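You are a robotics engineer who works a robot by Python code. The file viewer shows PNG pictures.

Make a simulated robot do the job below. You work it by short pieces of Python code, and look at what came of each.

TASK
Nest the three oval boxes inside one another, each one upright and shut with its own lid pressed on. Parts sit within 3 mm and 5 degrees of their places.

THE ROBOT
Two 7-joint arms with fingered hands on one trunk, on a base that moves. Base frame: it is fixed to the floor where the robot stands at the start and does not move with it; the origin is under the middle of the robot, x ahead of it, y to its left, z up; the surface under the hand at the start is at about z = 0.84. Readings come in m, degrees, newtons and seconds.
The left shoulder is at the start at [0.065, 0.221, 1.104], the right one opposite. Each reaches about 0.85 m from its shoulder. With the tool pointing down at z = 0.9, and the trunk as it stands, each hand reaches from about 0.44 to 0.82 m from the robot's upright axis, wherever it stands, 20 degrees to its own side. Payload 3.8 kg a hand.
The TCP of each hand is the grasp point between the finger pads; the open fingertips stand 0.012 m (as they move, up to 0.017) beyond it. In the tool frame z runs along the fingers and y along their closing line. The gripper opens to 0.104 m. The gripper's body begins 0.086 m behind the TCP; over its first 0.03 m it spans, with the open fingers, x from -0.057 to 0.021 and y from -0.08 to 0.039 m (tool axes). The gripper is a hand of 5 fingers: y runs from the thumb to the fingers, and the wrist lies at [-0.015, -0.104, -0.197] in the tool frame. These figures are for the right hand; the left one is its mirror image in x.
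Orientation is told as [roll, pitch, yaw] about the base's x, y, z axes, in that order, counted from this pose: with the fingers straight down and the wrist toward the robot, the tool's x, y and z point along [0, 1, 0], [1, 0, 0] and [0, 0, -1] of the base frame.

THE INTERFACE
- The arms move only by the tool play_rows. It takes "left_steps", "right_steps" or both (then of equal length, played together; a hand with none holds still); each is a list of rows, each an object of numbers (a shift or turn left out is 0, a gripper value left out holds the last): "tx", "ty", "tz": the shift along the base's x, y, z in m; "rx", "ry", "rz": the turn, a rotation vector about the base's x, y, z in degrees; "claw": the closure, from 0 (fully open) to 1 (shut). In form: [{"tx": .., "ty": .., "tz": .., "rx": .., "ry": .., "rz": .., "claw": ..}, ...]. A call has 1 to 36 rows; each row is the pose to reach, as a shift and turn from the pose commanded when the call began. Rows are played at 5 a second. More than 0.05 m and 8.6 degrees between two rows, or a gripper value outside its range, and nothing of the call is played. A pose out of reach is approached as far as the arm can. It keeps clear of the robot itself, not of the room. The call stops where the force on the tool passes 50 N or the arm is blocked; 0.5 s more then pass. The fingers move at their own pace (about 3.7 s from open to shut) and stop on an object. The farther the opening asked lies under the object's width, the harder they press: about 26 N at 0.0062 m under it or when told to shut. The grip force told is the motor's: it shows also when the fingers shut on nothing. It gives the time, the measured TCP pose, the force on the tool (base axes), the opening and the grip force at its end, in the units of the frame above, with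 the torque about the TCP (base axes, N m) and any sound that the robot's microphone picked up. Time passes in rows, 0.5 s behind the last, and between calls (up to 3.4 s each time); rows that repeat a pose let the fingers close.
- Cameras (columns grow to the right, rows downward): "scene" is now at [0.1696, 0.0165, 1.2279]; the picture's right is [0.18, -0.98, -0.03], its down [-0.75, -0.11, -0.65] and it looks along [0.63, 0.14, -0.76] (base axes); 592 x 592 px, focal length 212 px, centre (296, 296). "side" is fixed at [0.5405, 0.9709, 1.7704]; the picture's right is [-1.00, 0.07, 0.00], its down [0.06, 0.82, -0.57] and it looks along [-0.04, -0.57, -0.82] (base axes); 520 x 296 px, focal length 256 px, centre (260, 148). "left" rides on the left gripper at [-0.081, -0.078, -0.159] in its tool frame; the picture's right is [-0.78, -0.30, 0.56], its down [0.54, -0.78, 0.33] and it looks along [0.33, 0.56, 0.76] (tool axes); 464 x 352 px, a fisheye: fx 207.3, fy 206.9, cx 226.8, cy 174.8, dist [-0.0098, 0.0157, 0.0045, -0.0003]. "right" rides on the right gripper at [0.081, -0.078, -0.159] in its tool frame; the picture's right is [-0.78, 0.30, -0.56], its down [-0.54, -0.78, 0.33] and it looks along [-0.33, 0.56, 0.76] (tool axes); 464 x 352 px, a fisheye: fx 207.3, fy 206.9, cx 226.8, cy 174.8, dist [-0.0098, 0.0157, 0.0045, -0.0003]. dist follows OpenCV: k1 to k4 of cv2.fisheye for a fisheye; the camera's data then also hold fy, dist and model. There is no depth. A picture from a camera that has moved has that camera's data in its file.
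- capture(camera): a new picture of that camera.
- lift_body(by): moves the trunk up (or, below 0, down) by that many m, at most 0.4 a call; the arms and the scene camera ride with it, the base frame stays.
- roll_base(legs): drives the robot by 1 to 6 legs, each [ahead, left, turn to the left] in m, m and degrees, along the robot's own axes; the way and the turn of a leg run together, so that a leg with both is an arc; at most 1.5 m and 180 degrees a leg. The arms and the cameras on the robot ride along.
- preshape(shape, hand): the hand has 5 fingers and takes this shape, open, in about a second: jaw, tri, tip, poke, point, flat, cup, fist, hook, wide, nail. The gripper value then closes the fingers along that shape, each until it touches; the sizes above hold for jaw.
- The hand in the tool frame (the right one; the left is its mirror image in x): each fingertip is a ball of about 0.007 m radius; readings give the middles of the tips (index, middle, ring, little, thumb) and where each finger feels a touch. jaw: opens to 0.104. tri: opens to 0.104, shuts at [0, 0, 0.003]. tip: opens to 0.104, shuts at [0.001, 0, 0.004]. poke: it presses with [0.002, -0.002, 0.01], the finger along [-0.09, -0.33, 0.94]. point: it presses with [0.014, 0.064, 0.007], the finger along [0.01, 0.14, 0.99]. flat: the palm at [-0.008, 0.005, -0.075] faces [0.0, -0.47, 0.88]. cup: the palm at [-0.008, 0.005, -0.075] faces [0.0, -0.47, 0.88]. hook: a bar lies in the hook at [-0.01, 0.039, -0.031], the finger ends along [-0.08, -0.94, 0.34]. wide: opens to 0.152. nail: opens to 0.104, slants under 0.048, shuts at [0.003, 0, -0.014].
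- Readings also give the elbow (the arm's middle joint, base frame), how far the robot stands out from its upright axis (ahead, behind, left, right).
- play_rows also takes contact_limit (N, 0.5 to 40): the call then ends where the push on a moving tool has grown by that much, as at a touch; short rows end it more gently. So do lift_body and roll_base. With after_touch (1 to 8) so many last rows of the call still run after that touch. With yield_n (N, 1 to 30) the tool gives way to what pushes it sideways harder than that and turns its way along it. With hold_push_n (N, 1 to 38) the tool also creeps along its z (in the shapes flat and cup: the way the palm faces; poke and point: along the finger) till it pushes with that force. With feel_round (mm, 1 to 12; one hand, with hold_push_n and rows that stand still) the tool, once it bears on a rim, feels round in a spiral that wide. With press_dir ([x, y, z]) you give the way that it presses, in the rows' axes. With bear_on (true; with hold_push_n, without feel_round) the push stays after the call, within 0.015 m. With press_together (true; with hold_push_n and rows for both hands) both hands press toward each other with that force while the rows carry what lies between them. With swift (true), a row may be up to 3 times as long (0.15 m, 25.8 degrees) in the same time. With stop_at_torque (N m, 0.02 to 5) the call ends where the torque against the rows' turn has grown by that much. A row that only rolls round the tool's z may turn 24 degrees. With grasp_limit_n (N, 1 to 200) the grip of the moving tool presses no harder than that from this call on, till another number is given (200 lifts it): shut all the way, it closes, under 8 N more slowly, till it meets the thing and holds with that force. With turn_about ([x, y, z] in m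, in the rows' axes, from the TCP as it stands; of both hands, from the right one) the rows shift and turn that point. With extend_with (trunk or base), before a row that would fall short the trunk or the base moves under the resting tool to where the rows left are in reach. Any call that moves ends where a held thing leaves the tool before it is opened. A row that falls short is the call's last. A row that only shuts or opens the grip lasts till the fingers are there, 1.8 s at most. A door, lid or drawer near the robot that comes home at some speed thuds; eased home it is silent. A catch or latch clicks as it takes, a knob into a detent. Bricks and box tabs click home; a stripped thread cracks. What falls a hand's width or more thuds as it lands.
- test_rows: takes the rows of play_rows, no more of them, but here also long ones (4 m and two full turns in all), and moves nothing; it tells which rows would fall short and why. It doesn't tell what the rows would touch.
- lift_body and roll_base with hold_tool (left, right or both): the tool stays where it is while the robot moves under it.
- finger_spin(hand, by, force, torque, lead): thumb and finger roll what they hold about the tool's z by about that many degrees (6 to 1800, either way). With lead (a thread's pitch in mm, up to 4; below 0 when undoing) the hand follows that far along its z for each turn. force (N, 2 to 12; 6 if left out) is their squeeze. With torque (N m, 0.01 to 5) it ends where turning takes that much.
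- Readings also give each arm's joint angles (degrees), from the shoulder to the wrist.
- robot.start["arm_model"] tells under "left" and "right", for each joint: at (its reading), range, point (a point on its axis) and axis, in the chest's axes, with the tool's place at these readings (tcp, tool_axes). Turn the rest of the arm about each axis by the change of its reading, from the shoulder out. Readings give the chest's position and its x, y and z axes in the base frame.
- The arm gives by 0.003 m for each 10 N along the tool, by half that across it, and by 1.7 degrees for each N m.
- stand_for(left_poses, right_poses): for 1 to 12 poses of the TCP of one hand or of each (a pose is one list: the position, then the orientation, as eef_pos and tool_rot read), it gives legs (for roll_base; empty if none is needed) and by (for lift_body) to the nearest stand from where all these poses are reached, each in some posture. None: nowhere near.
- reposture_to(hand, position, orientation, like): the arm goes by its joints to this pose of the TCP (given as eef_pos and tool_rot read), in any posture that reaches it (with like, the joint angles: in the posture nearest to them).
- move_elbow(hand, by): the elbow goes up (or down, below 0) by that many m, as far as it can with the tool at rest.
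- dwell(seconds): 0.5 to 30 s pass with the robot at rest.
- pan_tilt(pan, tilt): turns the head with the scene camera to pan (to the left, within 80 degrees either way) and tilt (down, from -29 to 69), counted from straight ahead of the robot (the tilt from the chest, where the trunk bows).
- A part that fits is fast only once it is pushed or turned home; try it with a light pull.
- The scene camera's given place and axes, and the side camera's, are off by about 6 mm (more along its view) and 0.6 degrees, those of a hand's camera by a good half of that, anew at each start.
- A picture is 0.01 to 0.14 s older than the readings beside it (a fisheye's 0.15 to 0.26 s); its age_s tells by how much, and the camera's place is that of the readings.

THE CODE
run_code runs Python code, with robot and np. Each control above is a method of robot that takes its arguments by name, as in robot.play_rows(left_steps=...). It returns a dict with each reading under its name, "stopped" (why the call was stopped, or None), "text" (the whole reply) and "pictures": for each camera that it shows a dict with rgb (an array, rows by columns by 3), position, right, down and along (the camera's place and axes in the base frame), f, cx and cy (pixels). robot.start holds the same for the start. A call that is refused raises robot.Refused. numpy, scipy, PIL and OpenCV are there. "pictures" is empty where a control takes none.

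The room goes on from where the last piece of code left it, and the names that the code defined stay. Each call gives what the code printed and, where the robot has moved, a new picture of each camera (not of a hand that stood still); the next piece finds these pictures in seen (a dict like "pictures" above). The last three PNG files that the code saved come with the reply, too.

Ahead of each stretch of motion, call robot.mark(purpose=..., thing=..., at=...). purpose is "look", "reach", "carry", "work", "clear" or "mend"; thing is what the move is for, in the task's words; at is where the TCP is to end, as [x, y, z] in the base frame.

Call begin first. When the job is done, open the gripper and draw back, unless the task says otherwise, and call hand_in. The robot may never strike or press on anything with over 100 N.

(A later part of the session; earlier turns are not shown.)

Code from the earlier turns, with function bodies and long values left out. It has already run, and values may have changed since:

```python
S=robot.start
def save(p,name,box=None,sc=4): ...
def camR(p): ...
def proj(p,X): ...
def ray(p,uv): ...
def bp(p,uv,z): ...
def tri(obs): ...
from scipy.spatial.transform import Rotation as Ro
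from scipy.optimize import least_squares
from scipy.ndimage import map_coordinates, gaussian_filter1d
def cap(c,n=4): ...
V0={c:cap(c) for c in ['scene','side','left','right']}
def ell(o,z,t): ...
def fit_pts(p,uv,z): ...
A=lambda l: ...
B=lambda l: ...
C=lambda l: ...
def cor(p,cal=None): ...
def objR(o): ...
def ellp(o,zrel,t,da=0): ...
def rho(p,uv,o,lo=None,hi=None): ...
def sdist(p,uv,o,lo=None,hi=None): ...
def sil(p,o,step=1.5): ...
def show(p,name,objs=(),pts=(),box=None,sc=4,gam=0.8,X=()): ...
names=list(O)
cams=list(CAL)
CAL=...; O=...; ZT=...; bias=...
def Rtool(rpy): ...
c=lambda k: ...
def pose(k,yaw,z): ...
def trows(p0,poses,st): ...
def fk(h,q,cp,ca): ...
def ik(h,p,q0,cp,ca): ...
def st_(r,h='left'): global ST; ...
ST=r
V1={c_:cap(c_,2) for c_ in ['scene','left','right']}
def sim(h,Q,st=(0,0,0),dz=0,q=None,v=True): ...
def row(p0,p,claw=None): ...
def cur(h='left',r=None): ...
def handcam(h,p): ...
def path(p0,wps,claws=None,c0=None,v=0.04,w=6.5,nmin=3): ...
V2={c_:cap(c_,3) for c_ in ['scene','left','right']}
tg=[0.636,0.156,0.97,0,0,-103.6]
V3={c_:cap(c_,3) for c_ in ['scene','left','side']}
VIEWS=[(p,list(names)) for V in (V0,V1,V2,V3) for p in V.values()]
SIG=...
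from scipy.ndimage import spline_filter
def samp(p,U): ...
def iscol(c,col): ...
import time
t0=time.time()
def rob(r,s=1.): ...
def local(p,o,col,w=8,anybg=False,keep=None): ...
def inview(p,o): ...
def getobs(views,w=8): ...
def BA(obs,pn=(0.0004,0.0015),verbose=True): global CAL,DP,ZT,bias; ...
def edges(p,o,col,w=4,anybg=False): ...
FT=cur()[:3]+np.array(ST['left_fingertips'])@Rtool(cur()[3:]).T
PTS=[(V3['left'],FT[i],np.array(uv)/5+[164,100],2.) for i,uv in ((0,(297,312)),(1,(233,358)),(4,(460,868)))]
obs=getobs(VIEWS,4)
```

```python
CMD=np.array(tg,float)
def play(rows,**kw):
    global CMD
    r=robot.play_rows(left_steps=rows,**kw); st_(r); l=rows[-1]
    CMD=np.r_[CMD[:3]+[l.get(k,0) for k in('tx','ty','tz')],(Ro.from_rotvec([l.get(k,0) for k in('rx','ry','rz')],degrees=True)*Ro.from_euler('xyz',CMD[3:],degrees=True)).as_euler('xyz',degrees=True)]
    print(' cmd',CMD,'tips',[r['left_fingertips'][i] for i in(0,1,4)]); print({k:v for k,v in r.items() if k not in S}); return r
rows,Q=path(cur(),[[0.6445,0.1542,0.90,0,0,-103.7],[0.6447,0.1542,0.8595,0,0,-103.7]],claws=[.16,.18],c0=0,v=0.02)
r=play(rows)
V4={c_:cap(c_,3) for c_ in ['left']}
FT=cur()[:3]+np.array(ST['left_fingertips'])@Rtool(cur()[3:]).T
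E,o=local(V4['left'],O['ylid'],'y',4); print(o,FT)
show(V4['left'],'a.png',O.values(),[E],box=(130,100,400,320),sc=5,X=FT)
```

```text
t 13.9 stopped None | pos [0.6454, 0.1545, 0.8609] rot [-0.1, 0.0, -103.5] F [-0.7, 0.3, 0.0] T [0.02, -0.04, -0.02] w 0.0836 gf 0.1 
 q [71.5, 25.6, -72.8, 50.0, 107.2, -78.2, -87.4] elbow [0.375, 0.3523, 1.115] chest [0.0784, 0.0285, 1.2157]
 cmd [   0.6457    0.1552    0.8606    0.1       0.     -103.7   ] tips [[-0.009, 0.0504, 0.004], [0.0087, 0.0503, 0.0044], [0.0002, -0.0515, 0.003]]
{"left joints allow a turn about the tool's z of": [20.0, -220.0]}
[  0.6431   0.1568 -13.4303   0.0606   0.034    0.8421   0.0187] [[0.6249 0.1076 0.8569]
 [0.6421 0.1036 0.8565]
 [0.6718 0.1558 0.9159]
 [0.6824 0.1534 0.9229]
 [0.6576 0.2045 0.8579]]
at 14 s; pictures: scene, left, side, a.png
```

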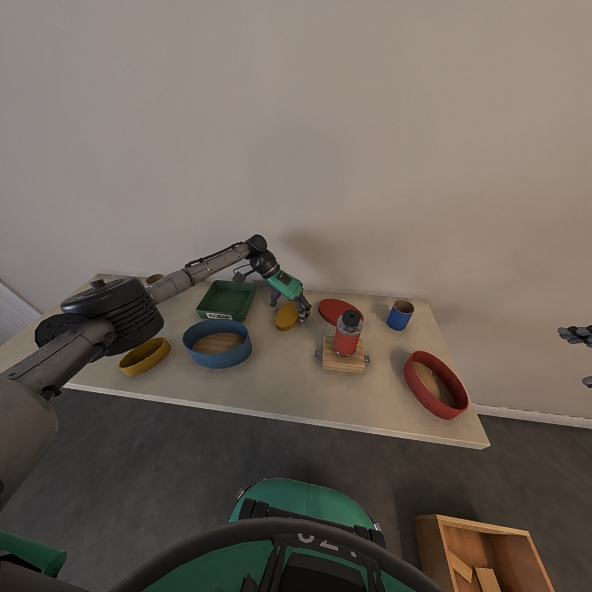

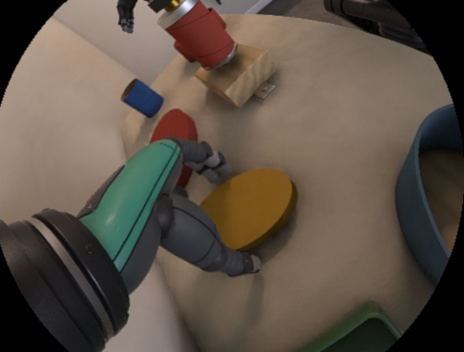

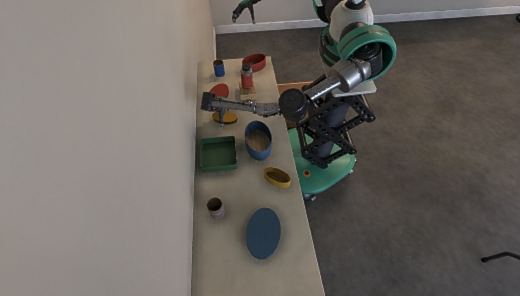

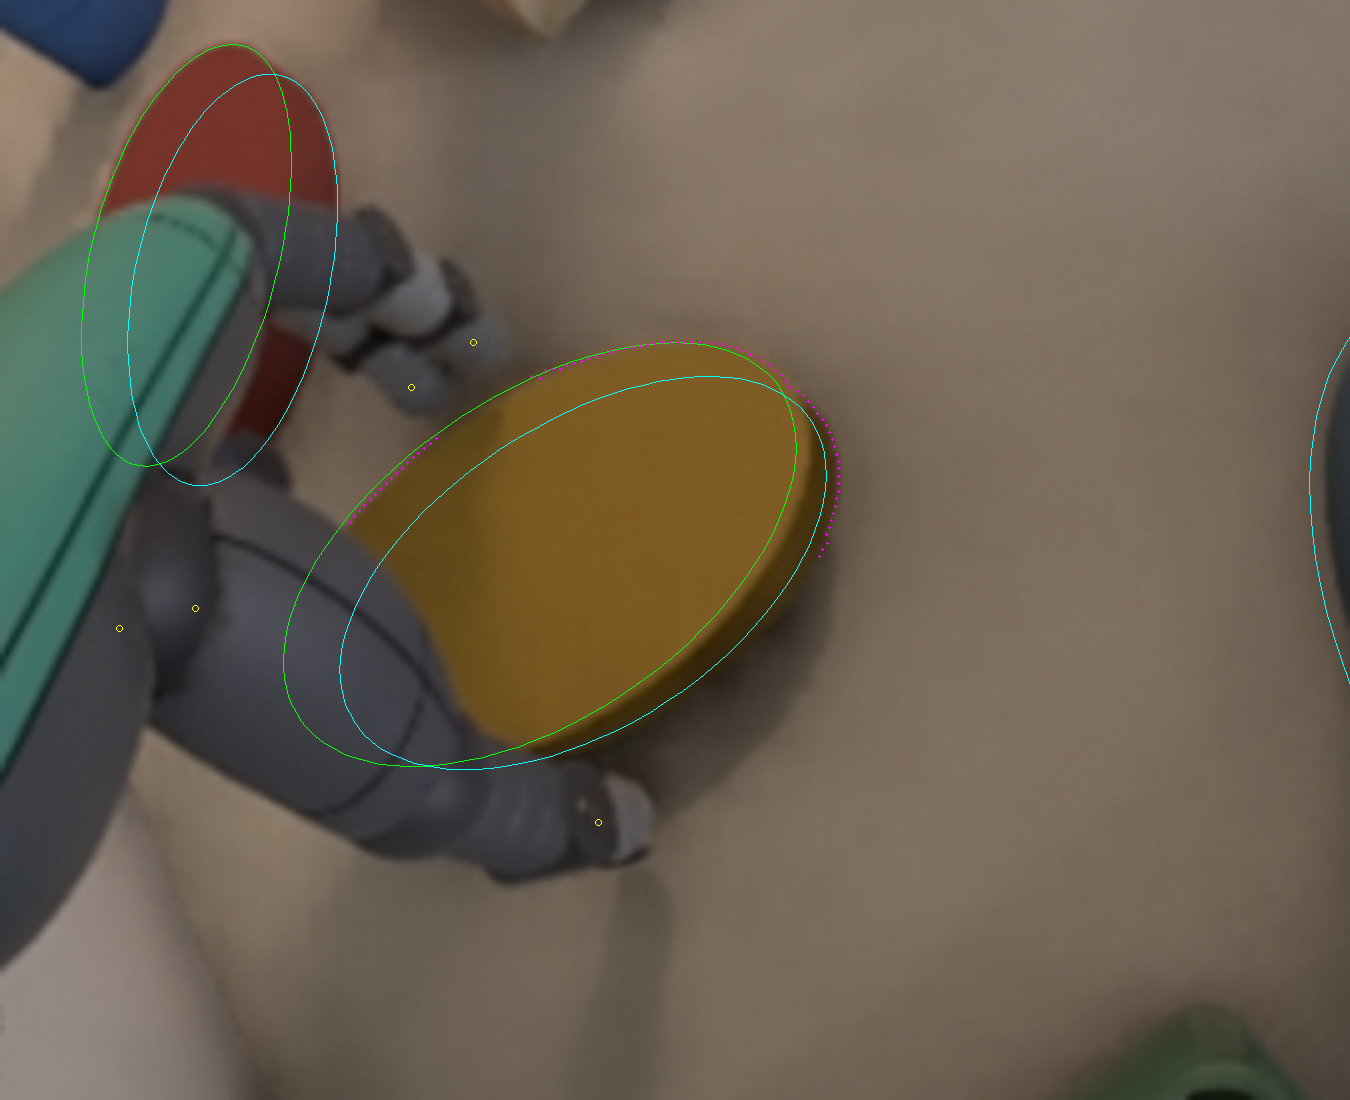

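```python
PTS+=[(V4['left'],FT[i],np.array(uv)/5+[130,100],2.) for i,uv in ((0,(477,343)),(1,(415,384)),(4,(614,822)))]
obs+=getobs([(V4['left'],['ylid','rlid','bbox'])],6); 
E,o=local(V4['left'],O['bbox'],'b',6); print(len(E)); obs.append((V4['left'],'bbox',E))
BA(obs,pn=(0.0007,0.002))
show(V4['left'],'a.png',O.values(),[E for p,k,E in obs if p is V4['left']],box=(130,90,464,320),sc=4.5,X=FT)
```

```text
48
cost 105.7676668065763 sd left [0.0007 0.0007 0.0011] [0.1025 0.0936 0.0967] z 0.0012411144825735106
scene [ 0.0004 -0.0025  0.0029] [-0.0494 -0.125  -0.2732] -0.06
side [-0.0023 -0.0019  0.0017] [ 0.2677 -0.2223 -0.2645] -0.15
left [-0.0018 -0.0009  0.0017] [-0.0461  0.069   0.3053] -0.09
right [-0.0009  0.0001  0.0071] [ 0.007  -0.1619 -0.1286] -0.09
bbox [  0.4977   0.3155 -84.0809   0.0848   0.0571   0.8404   0.0641]
blid [ 0.5091  0.7042 76.6333  0.0883  0.0606  0.8404  0.0199]
rbox [ 0.4802 -0.216  25.4939  0.0707  0.0432  0.8404  0.0504]
rlid [ 0.6766 -0.0036 64.0077  0.0744  0.0467  0.8404  0.0198]
ybox [  0.4364   0.4927 -31.123    0.0556   0.0296   0.8404   0.0369]
ylid [  0.6444   0.1544 -13.6634   0.0607   0.0341   0.8404   0.019 ]
scene [ 0.  -0.1  0.4] [-0.    0.01  0.01] [('bbox', 105, 0.16), ('ybox', 98, 0.21), ('blid', 105, 0.1), ('ylid', 62, 0.2), ('rbox', 140, 0.13), ('rlid', 45, 0.12)]
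left [0.4 0.3 0.3] [ 0.04 -0.05 -0.13] [('bbox', 136, 0.22), ('ybox', 92, 0.26), ('blid', 37, 0.11), ('ylid', 66, 0.18), ('rlid', 79, 0.08)]
right [-0.2  0.1  0.7] [ 0.05 -0.03  0.02] [('bbox', 87, 0.16), ('ylid', 79, 0.27), ('rbox', 47, 0.17), ('rlid', 97, 0.1)]
scene [ 0.1  0.  -0.2] [-0.  0. -0.] [('bbox', 97, 0.2), ('ybox', 77, 0.2), ('blid', 89, 0.1), ('ylid', 52, 0.21), ('rbox', 110, 0.13), ('rlid', 45, 0.1)]
left [-0.1  0.6 -0.6] [ 0.05 -0.09 -0.08] [('bbox', 102, 0.18), ('ybox', 74, 0.25), ('blid', 52, 0.13), ('ylid', 60, 0.23), ('rlid', 72, 0.08)]
right [ 0.5 -0.1 -1. ] [-0.01 -0.01  0.  ] [('bbox', 85, 0.15), ('ylid', 68, 0.28), ('rbox', 61, 0.18), ('rlid', 84, 0.12)]
scene [ 0.  -0.  -0.2] [ 0.   -0.01 -0.01] [('bbox', 114, 0.17), ('ybox', 90, 0.21), ('blid', 101, 0.13), ('ylid', 59, 0.21), ('rbox', 133, 0.1), ('rlid', 58, 0.11)]
left [ 0.1 -0.6  0.6] [-0.13  0.06 -0.04] [('bbox', 106, 0.19), ('ybox', 72, 0.35), ('blid', 52, 0.11), ('ylid', 67, 0.18), ('rlid', 76, 0.09)]
right [-0.3  0.1  0.4] [-0.04  0.01 -0.04] [('ylid', 48, 0.11), ('rbox', 157, 0.18), ('rlid', 76, 0.14)]
scene [-0.1 -0.   0. ] [ 0.   -0.01 -0.01] [('bbox', 112, 0.21), ('ybox', 90, 0.16), ('blid', 52, 0.11), ('ylid', 59, 0.22), ('rbox', 132, 0.11), ('rlid', 58, 0.11)]
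left [ 0.2 -0.2 -1.4] [0.08 0.08 0.45] [('bbox', 73, 0.12), ('ylid', 103, 0.35), ('rbox', 37, 0.25), ('rlid', 83, 0.27)]
left [-0.5 -0.1  1.1] [-0.05 -0.01 -0.13] [('ylid', 80, 0.23), ('rlid', 70, 0.12), ('bbox', 48, 0.06)]
at 14 s; pictures: a.png
```

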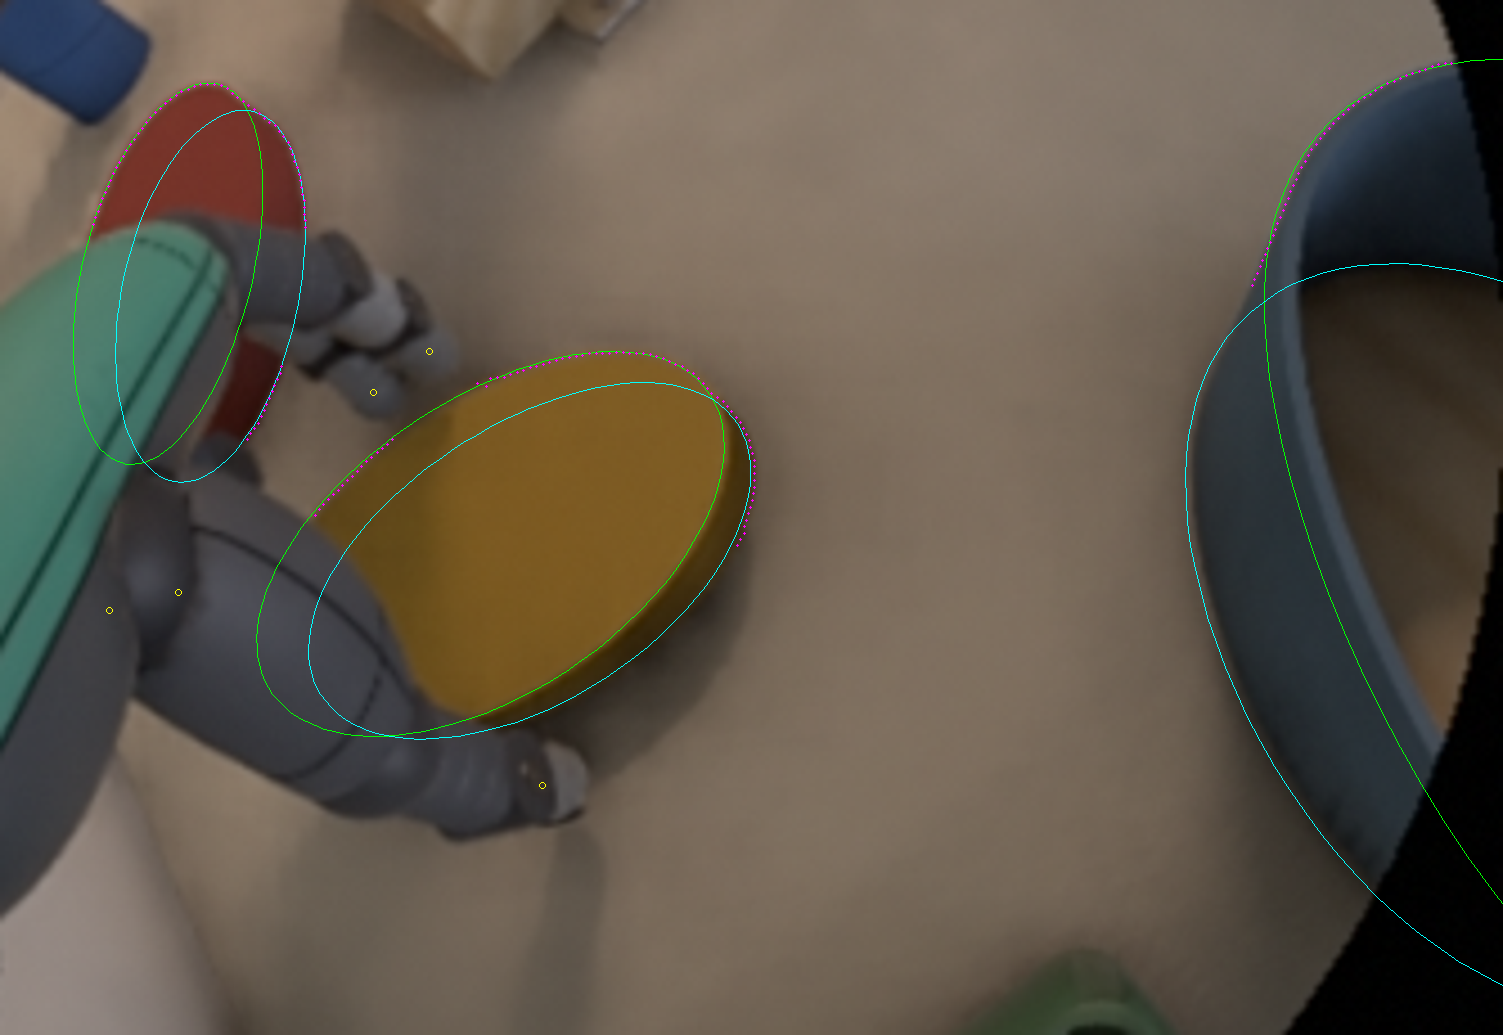

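```python
rows=[dict(tx=-.0007,ty=-.0003,tz=-.0018,claw=.22),dict(tx=-.0013,ty=-.0005,tz=-.0032,claw=.27)]+[dict(tx=-.0013,ty=-.0005,tz=-.0032,claw=c_) for c_ in (.32,.38,.44,.5)]
r=play(rows); print(r['text'])
V5={c_:cap(c_,3) for c_ in ['left']}
FT=cur()[:3]+np.array(ST['left_fingertips'])@Rtool(cur()[3:]).T
E,o=local(V5['left'],O['ylid'],'y',4); print(o,FT)
show(V5['left'],'a.png',O.values(),[E],box=(130,100,400,320),sc=5,X=FT)
```

```text
t 15.4 stopped None | pos [0.6441, 0.1546, 0.8569] rot [-0.1, 0.0, -103.5] F [-0.3, 0.9, -0.2] T [-0.01, 0.03, 0.02] w 0.0605 gf 26.3 
 q [71.2, 25.6, -72.7, 50.1, 107.1, -77.9, -87.5] elbow [0.3746, 0.3501, 1.1139] chest [0.0785, 0.0285, 1.2157]
 cmd [   0.6444    0.1547    0.8574    0.1       0.     -103.7   ] tips [[-0.0094, 0.04, 0.0035], [0.0091, 0.0396, 0.0036], [-0.0002, -0.0348, 0.0054]]
{'left_mean force': [0.19, 0.11, -0.08], 'left_touch': [[-0.008, 0.0361, 0.0046], [0.009, 0.0364, 0.0047], None, None, [-0.0017, -0.03, 0.004]], 'right_mean force': [-0.08, -0.22, -0.23], "left joints allow a turn about the tool's z of": [20.0, -220.0]}
t: 15.4
left_eef_pos: [0.6441, 0.1546, 0.8569]
left_tool_rot: [-0.1, 0.0, -103.5]
left_ft_force: [-0.3, 0.9, -0.2]
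left_mean force: [0.19, 0.11, -0.08]
left_wrist_torque: [-0.01, 0.03, 0.02]
left_grip_width: 0.0605
left_grasp_force: 26.3
left_shape: tri
left_fingertips: [[-0.0094, 0.04, 0.0035], [0.0091, 0.0396, 0.0036], [0.025, -0.0069, -0.0625], [0.0363, -0.0083, -0.0681], [-0.0002, -0.0348, 0.0054]]
left_touch: [[-0.008, 0.0361, 0.0046], [0.009, 0.0364, 0.0047], -, -, [-0.0017, -0.03, 0.004]]
left_joint angles: [71.2, 25.6, -72.7, 50.1, 107.1, -77.9, -87.5]
left_elbow: [0.3746, 0.3501, 1.1139]
right_eef_pos: [0.5206, -0.4411, 0.9802]
right_tool_rot: [38.2, 0.0, -16.9]
right_ft_force: [0.1, -0.8, 0.0]
right_mean force: [-0.08, -0.22, -0.23]
right_wrist_torque: [0.0, 0.01, 0.0]
right_grip_width: 0.1038
right_grasp_force: 0.1
right_shape: jaw
right_fingertips: [[0.0057, 0.0587, 0.0031], [-0.0104, 0.0593, 0.0045], [-0.0281, 0.058, 0.0001], [-0.0426, 0.0571, -0.0182], [0.0002, -0.0596, 0.0018]]
right_joint angles: [121.9, 109.1, -123.8, 99.9, -66.0, 41.9, -173.0]
right_elbow: [0.0618, -0.4744, 1.1684]
left joints allow a turn about the tool's z of: [20.0, -220.0]
trunk travel left (down, up): [-0.287, 0.17]
robot x, y, heading: [0.0828, 0.032, -0.0]
stands out: [0.646, 0.37, 0.393, 0.628]
chest position: [0.0785, 0.0285, 1.2157]
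chest axes: [[0.997, -0.0001, -0.0772], [0.0001, 1.0, 0.0001], [0.0772, -0.0001, 0.997]]
head pan, tilt: [10.4, 38.8]
[  0.642    0.1547 -12.8586   0.0607   0.0341   0.8418   0.019 ] [[0.6256 0.1179 0.8534]
 [0.6437 0.114  0.8533]
 [0.6701 0.1554 0.9194]
 [0.6815 0.1542 0.9249]
 [0.652  0.1885 0.8515]]
at 15 s; pictures: scene, left, side, a.png
```

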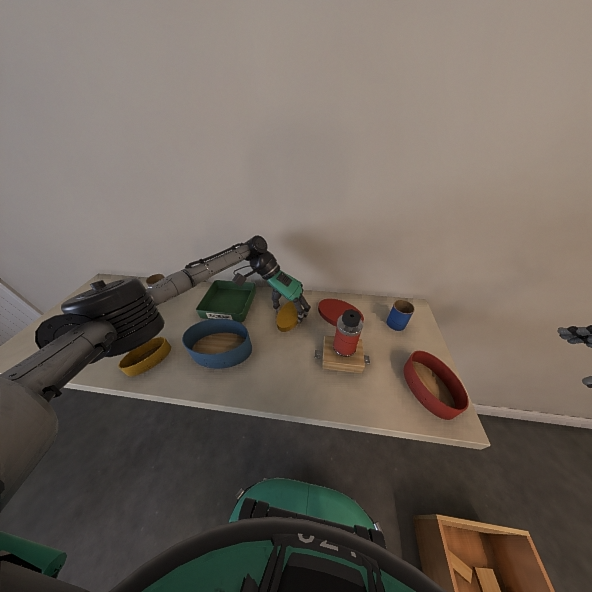

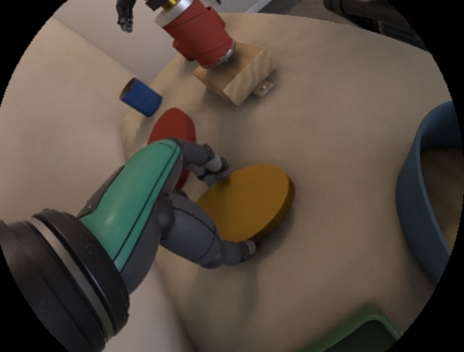

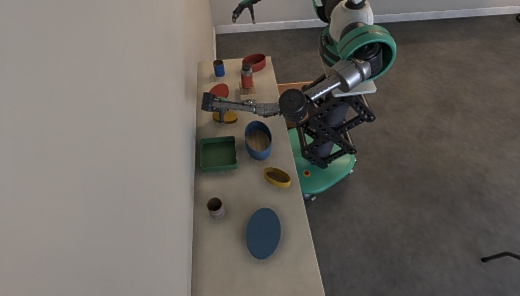

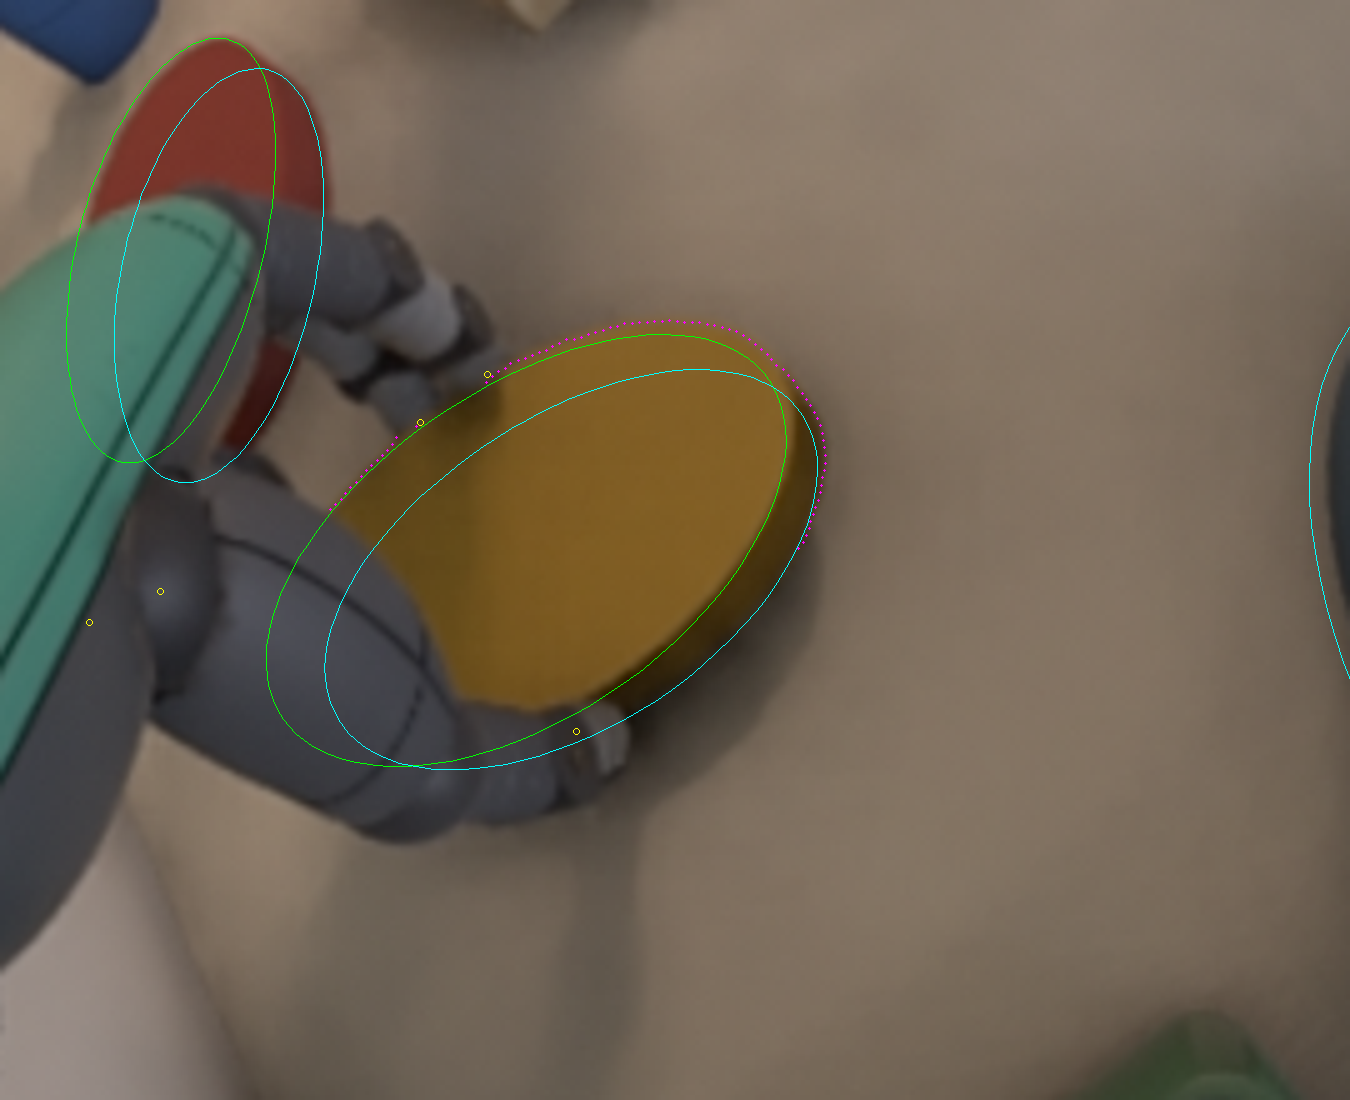

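```python
yb=O['ybox']; yaw=yb[2]-90-0.5
rows,Q=path(CMD,[[.643,.157,.895,0,0,-103.8],[.58,.26,.962,0,0,-109],[yb[0]+.003,yb[1]-.003,.96,0,0,yaw]],v=.035)
print(Q); t=robot.test_rows(left_steps=rows)['text']; print(t)
if t.startswith('every row'):
    robot.mark(purpose='carry',thing='lid of the small (yellow) box',at=[float(yb[0]),float(yb[1]),0.878])
    r=play(rows)
    V6={c_:cap(c_,3) for c_ in ['left','scene','side']}
    show(V6['left'],'a.png',O.values(),box=(130,100,400,340),sc=5)
```

```text
[[   0.6444    0.1547    0.8574    0.1       0.     -103.7   ]
 [   0.6443    0.1548    0.8662    0.0708    0.     -103.7058]
 [   0.6439    0.1555    0.8785    0.0301    0.     -103.7325]
 [   0.6432    0.1568    0.8929    0.0007    0.     -103.7891]
 [   0.6394    0.1628    0.909     0.        0.     -104.0825]
 [   0.6285    0.1808    0.9281    0.        0.     -104.9746]
 [   0.6115    0.2086    0.9466    0.        0.     -106.369 ]
 [   0.5917    0.241     0.9594    0.        0.     -108.0164]
 [   0.5729    0.2716    0.962     0.        0.     -109.6065]
 [   0.5539    0.3027    0.962     0.        0.     -111.2565]
 [   0.5342    0.3349    0.9619    0.        0.     -112.9985]
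 [   0.5143    0.3674    0.9617    0.        0.     -114.7756]
 [   0.495     0.3989    0.9615    0.        0.     -116.5211]
 [   0.477     0.4283    0.9611    0.        0.     -118.1598]
 [   0.4612    0.4541    0.9607    0.        0.     -119.6113]
 [   0.4484    0.4751    0.9603    0.        0.     -120.7929]
 [   0.4394    0.4897    0.96      0.        0.     -121.623 ]]
every row is in reach
left fingertips at the last pose, as now bent (base frame): [[0.411, 0.46, 0.956], [0.426, 0.451, 0.956], [0.464, 0.483, 1.023], [0.474, 0.478, 1.028], [0.457, 0.52, 0.956]]
t 19.2 stopped None | pos [0.4393, 0.4902, 0.9604] rot [0.2, 0.0, -121.4] F [-0.5, 0.2, -0.7] T [0.02, 0.02, -0.02] w 0.0583 gf 26.0 
 q [62.5, 82.7, -63.1, 82.8, 118.6, -104.0, -119.7] elbow [0.1761, 0.5392, 1.1903] chest [0.0788, 0.0311, 1.2144]
 cmd [   0.4394    0.4897    0.96      0.        0.     -121.623 ] tips [[-0.0094, 0.04, 0.0035], [0.0091, 0.0396, 0.0036], [0.0002, -0.0347, 0.0027]]
{'left_touch': [[-0.0081, 0.0355, 0.0041], [0.0089, 0.0355, 0.004], None, None, [0.0003, -0.0297, 0.0036]], "left joints allow a turn about the tool's z of": [60.0, -110.0]}
at 19 s; pictures: scene, left, side, a.png
```

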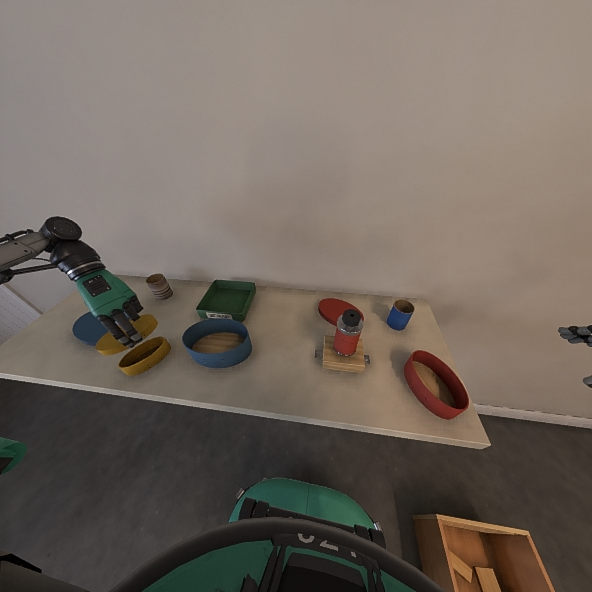

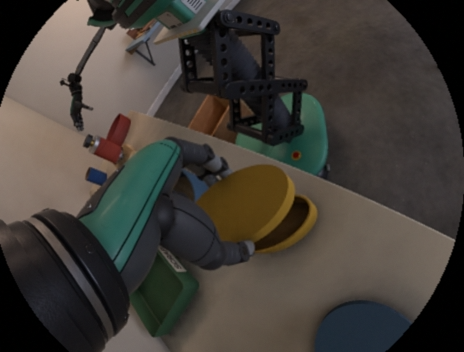

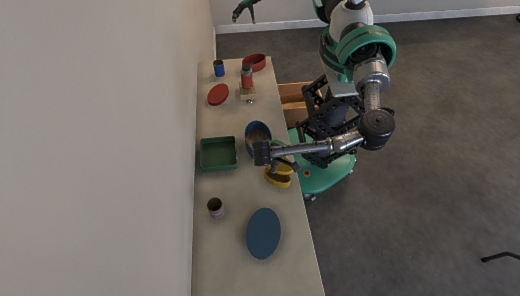

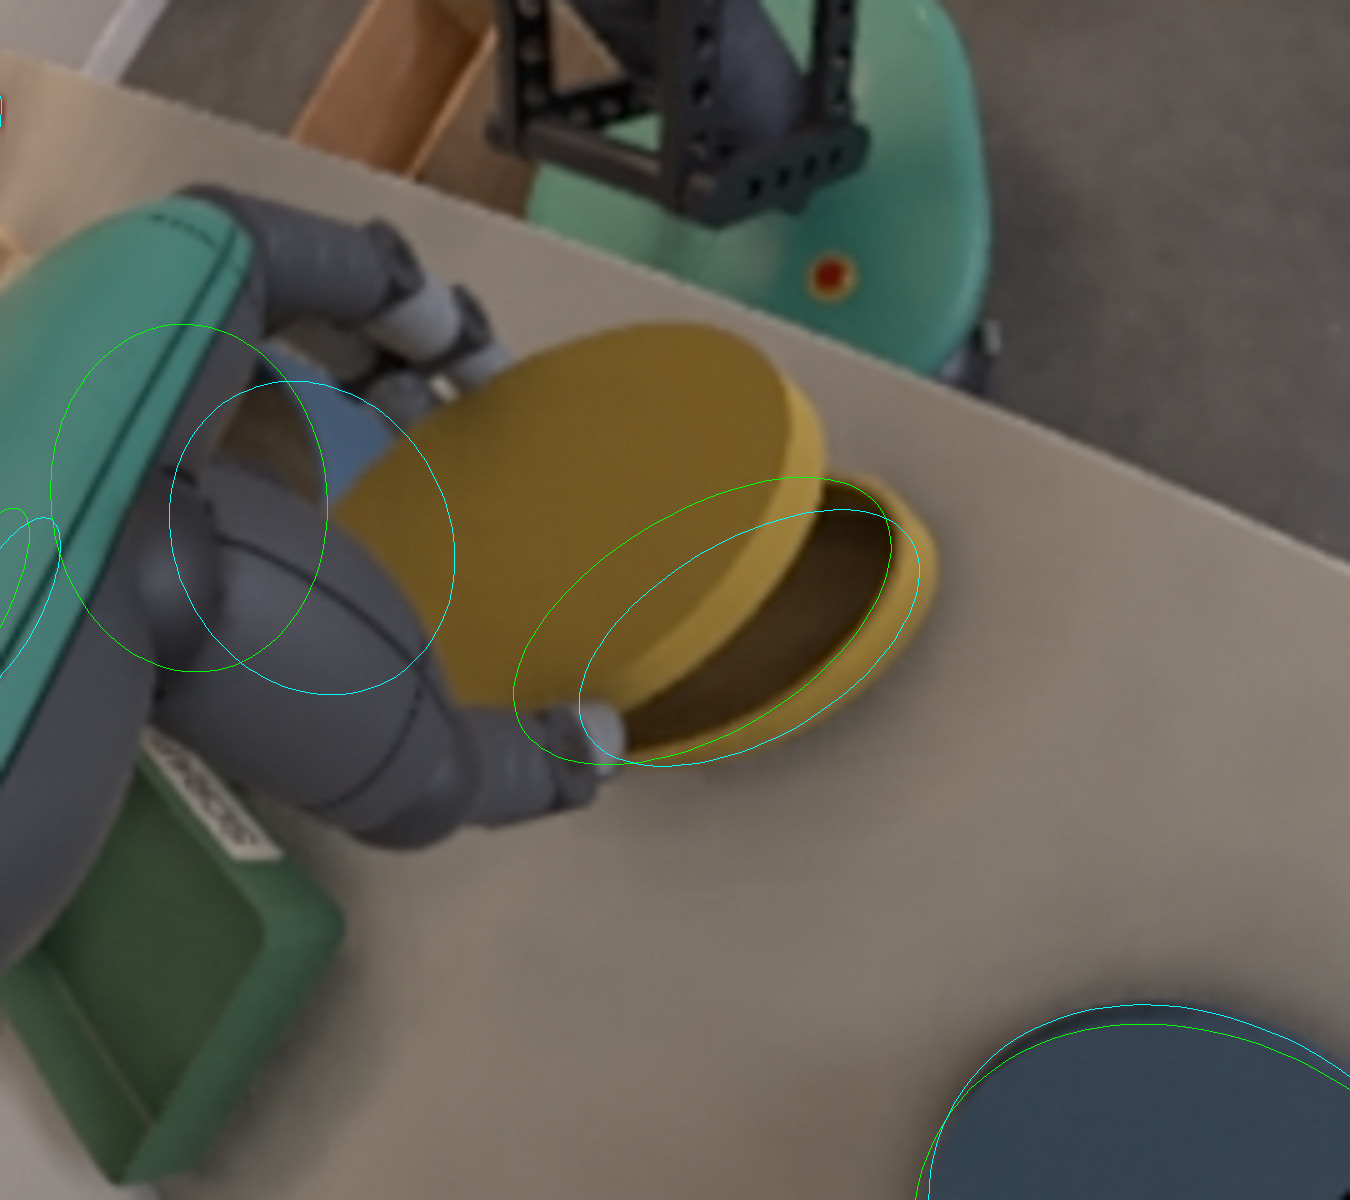

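```python
def held(p,g,dims):
    # g: lid bottom-centre in tool frame (3) + rotvec deg in tool frame (3)
    Rt=Rtool(p[3:]); R=Rt@Ro.from_rotvec(g[3:6],degrees=True).as_matrix()@np.diag([1,-1,-1.]); x=np.array(p[:3])+Rt@g[:3]
    n=R[:,2]; ax=np.cross([0,0,1],n); s=np.linalg.norm(ax); rv=ax/max(s,1e-12)*np.arcsin(s); Rz=Ro.from_rotvec(rv).as_matrix().T@R
    return np.array([x[0],x[1],np.degrees(np.arctan2(Rz[1,0],Rz[0,0])),dims[0],dims[1],x[2],dims[2],*np.degrees(rv[:2])])
DIM={'ylid':(.0606,.0333,.0197),'rlid':(.0743,.0468,.0197),'blid':(.0882,.0606,.0197),'ybox':(.057,.0296,.037),'rbox':(.0707,.0432,.0504),'bbox':(.0847,.057,.064)}
G=np.array([0,.003,.0165,0,0,0.]); lo=held(cur(),G,DIM['ylid']); print(lo)
yb=O['ybox'].copy(); yb[3:5]=DIM['ybox'][:2]
show(V6['left'],'a.png',[lo,yb],box=(185,150,330,265),sc=10)
show(V6['scene'],'b.png',[lo,yb],box=(80,300,190,385),sc=12)
show(V6['side'],'c.png',[lo,yb],box=(245,140,315,195),sc=16)
```

```text
[  0.4378   0.4876 -31.4      0.0606   0.0333   0.9439   0.0197  -0.1042  -0.1707]
at 19 s; pictures: a.png, b.png, c.png
```

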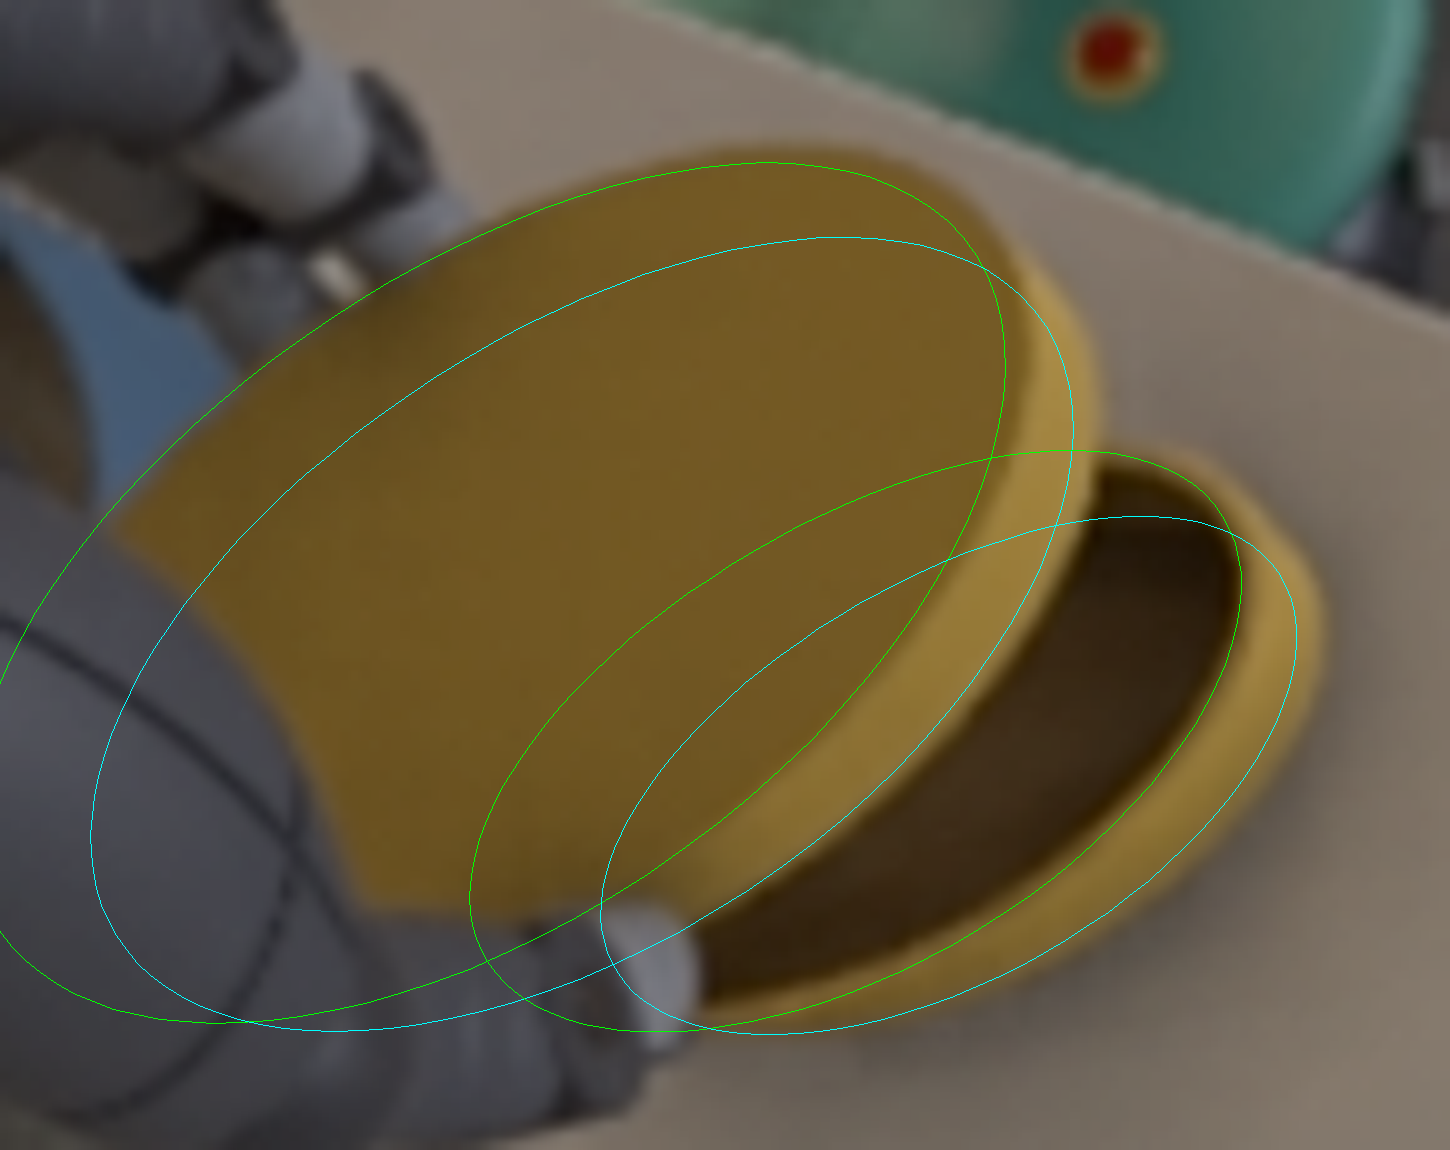

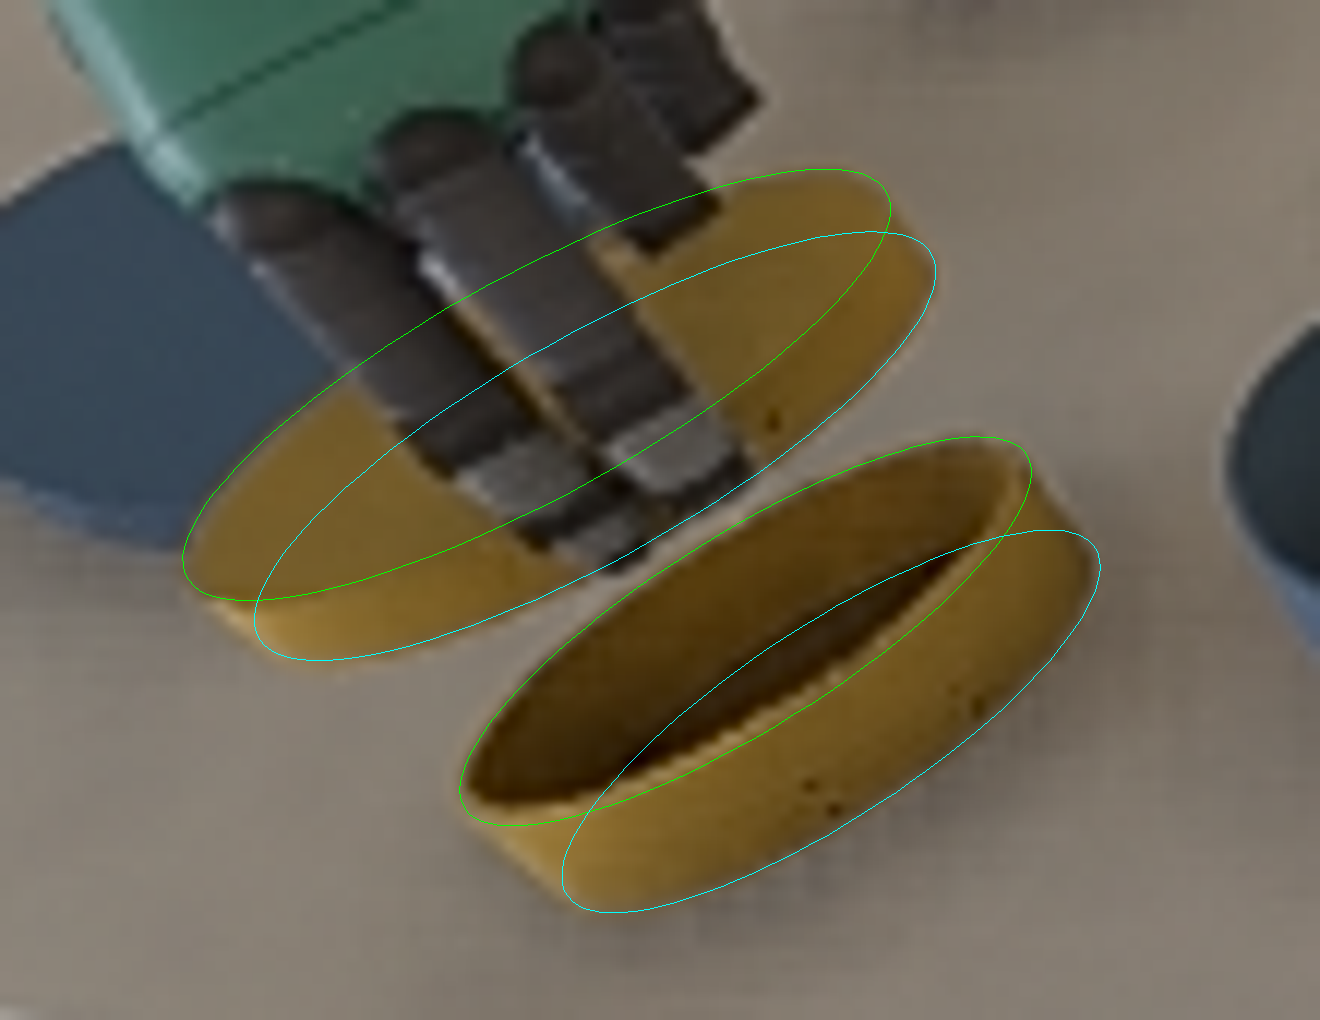

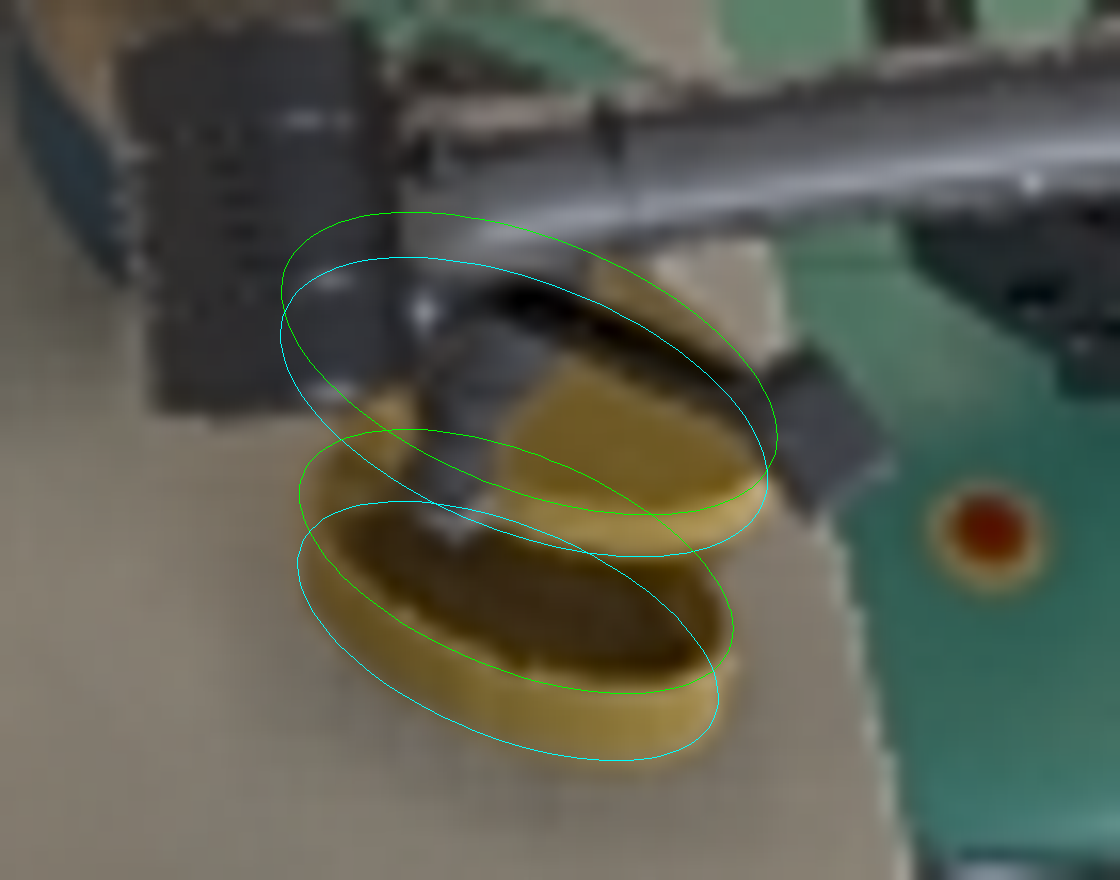

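```python
def cedges(p,o,zrel,da,t0,t1,w=2,sign=0,thr=4,step=1.5):
    pc=cor(p); t=np.radians(np.linspace(t0,t1,300)); U=proj(pc,ellp(o,zrel,t,da)); s=np.r_[0,np.cumsum(np.linalg.norm(np.diff(U,axis=0),axis=1))]
    t=np.interp(np.arange(0,s[-1],step),s,t); q=proj(pc,ellp(o,zrel,t,da)); tg=proj(pc,ellp(o,zrel,t+.01,da))-proj(pc,ellp(o,zrel,t-.01,da))
    n=np.c_[tg[:,1],-tg[:,0]]; n/=np.linalg.norm(n,axis=1)[:,None]; n*=np.sign(((proj(pc,ellp(o,zrel,t,da+.001))-q)*n).sum(1))[:,None]
    s=np.arange(-w-1,w+1.01,.1); Y=samp(p,q[:,None]+n[:,None]*s[None,:,None])@[.3,.59,.11]
    g=gaussian_filter1d(Y,3,axis=1,order=1)*10; g=np.abs(g) if sign==0 else g*sign; g[:,np.abs(s)>w]=0; j=g.argmax(1)
    ok=(g.max(1)>thr)&(np.abs(s[j])<w-.15); return (q+n*s[j][:,None])[ok]
def tpar(p,E,o,zrel):
    X=(bp(cor(p),E,o[5]+zrel)-[o[0],o[1],o[5]])@objR(o); return np.degrees(np.arctan2(X[:,1]/o[4],X[:,0]/o[3]))%360
def eres(p,E,o,zrel=None,da=0,d=None):
    q=o.copy(); q[3:5]+=da; pc=cor(p) if d is None else cor(p,{p['cam']:CAL[p['cam']]+d})
    return sdist(pc,E,q,zrel,zrel)
def gfit(mk,x0,sig,specs,pn={'left':(.0008,.002),'scene':(.0005,.001),'side':(.0005,.001),'right':(.0008,.002)},ws=(4,2.2,1.5),v=True):
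    # mk(x)->dict of objects (and 'wall'); specs: (pic,name,kind,t0,t1,sign); kind sil/top/bot/in
    pics=[]
    for s in specs:
        if not any(s[0] is q for q in pics): pics.append(s[0])
    idx=[next(i for i,q in enumerate(pics) if q is s[0]) for s in specs]; n=len(x0)
    sg=np.concatenate([sig]+[np.repeat(pn[q['cam']],3) for q in pics]); X0=np.r_[x0,np.zeros(6*len(pics))]; X=X0.copy()
    def geo(oo,s): o=oo[s[1]]; return {'sil':(None,0),'silany':(None,0),'top':(o[6],0),'bot':(0,0),'in':(o[6],-oo.get('wall',.003))}[s[2]]
    for w in ws:
        oo=mk(X[:n]); Es=[]
        for s,i in zip(specs,idx):
            p,o=s[0],oo[s[1]]; old=CAL[p['cam']].copy(); CAL[p['cam']]=old+X[n+6*i:n+6*i+6]
            try:
                if s[2][:3]=='sil':
                    E=edges(p,o,s[1][0],w,s[2]=='silany')
                    if len(E): E=E[(tpar(p,E,o,o[6]/2)-s[3])%360<=(s[4]-s[3])]
                else: E=cedges(p,o,*geo(oo,s),s[3],s[4],w,s[5])
            finally: CAL[p['cam']]=old
            Es.append(E)
        def parts(X):
            oo=mk(X[:n]); return [eres(s[0],E,oo[s[1]],*geo(oo,s),X[n+6*i:n+6*i+6]) if len(E) else np.zeros(0) for s,E,i in zip(specs,Es,idx)]
        r=least_squares(lambda X:np.concatenate([rob(e/.3)*.4 for e in parts(X)]+[(X-X0)/sg]),X,x_scale=sg); X=r.x
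    C=np.linalg.inv(r.jac.T@r.jac)
    if v:
        print([(s[0]['cam'],s[1],s[2],len(e),float(e.mean().round(2)),float(e.std().round(2))) for s,e in zip(specs,parts(X)) if len(e)])
        print('x',X[:n],'\nsd',np.sqrt(np.diag(C))[:n]); print('cam',X[n:].reshape(-1,6))
    return mk(X[:n]),X[:n],Es
def mk(x):
    b=np.r_[x[6:9],DIM['ybox'][:2],ZT,DIM['ybox'][2]]; l=held(cur(),x[:6],DIM['ylid']); b[3:5]+=x[10:12]; l[3:5]+=x[10:12]
    return {'ylid':l,'ybox':b,'wall':x[9]}
Lf,Sc,Sd=V6['left'],V6['scene'],V6['side']
specs=[(Lf,'ylid','sil',175,260,0),(Lf,'ylid','silany',295,312,0),(Lf,'ylid','top',105,178,1),(Lf,'ylid','bot',100,165,-1),(Lf,'ybox','sil',70,200,0),(Lf,'ybox','in',60,200,1),
 (Sc,'ylid','sil',0,360,0),(Sc,'ylid','silany',130,165,0),(Sc,'ybox','sil',0,360,0),(Sc,'ybox','in',170,330,1),(Sd,'ybox','in',30,190,1),(Sd,'ybox','sil',0,180,0),(Sd,'ylid','top',100,170,1),(Sd,'ylid','bot',100,140,-1)]
oo,x,Es=gfit(mk,np.r_[G,yb[:3],.003,0,0],[.003,.002,.002,3,3,3,.003,.003,2,.001,.0005,.0005],specs); print(oo)
for p,nm,bx,s_ in ((Lf,'a.png',(185,150,330,265),10),(Sc,'b.png',(80,300,190,385),12)): show(p,nm,[oo['ylid'],oo['ybox']],[E for s,E in zip(specs,Es) if s[0] is p],bx,s_)
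```

```text
[('left', 'ylid', 'sil', 44, -0.02, 0.37), ('left', 'ylid', 'silany', 6, -0.06, 0.16), ('left', 'ylid', 'top', 47, -0.04, 0.15), ('left', 'ylid', 'bot', 41, 0.13, 0.15), ('left', 'ybox', 'sil', 54, -0.08, 0.4), ('left', 'ybox', 'in', 55, 0.06, 0.2), ('scene', 'ylid', 'sil', 54, -0.03, 0.3), ('scene', 'ylid', 'silany', 8, -0.5, 0.44), ('scene', 'ybox', 'sil', 90, -0.13, 0.23), ('scene', 'ybox', 'in', 36, -0.25, 0.33), ('side', 'ybox', 'in', 20, 0.01, 0.17), ('side', 'ybox', 'sil', 25, -0.16, 0.28), ('side', 'ylid', 'top', 11, -0.16, 0.19), ('side', 'ylid', 'bot', 7, 0.19, 0.14)]
x [ -0.0013   0.003    0.0166   1.248    0.4793   0.0476   0.4356   0.4944 -31.1936   0.0033  -0.0008   0.0002] 
sd [0.0006 0.0006 0.0004 0.5037 0.4031 0.4291 0.0006 0.0006 0.4267 0.0002 0.0002 0.0002]
cam [[-0.001   0.0008  0.001   0.0008  0.0017 -0.0003]
 [-0.0002  0.0001 -0.0004  0.0004  0.0012 -0.    ]
 [ 0.      0.0002 -0.      0.0007 -0.0001 -0.    ]]
{'ylid': array([  0.4366,   0.4883, -31.4454,   0.0598,   0.0335,   0.9438,   0.0197,   0.7109,  -1.2303]), 'ybox': array([  0.4356,   0.4944, -31.1936,   0.0562,   0.0298,   0.8404,   0.037 ]), 'wall': np.float64(0.0032845659092106)}
at 19 s; pictures: a.png, b.png
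```

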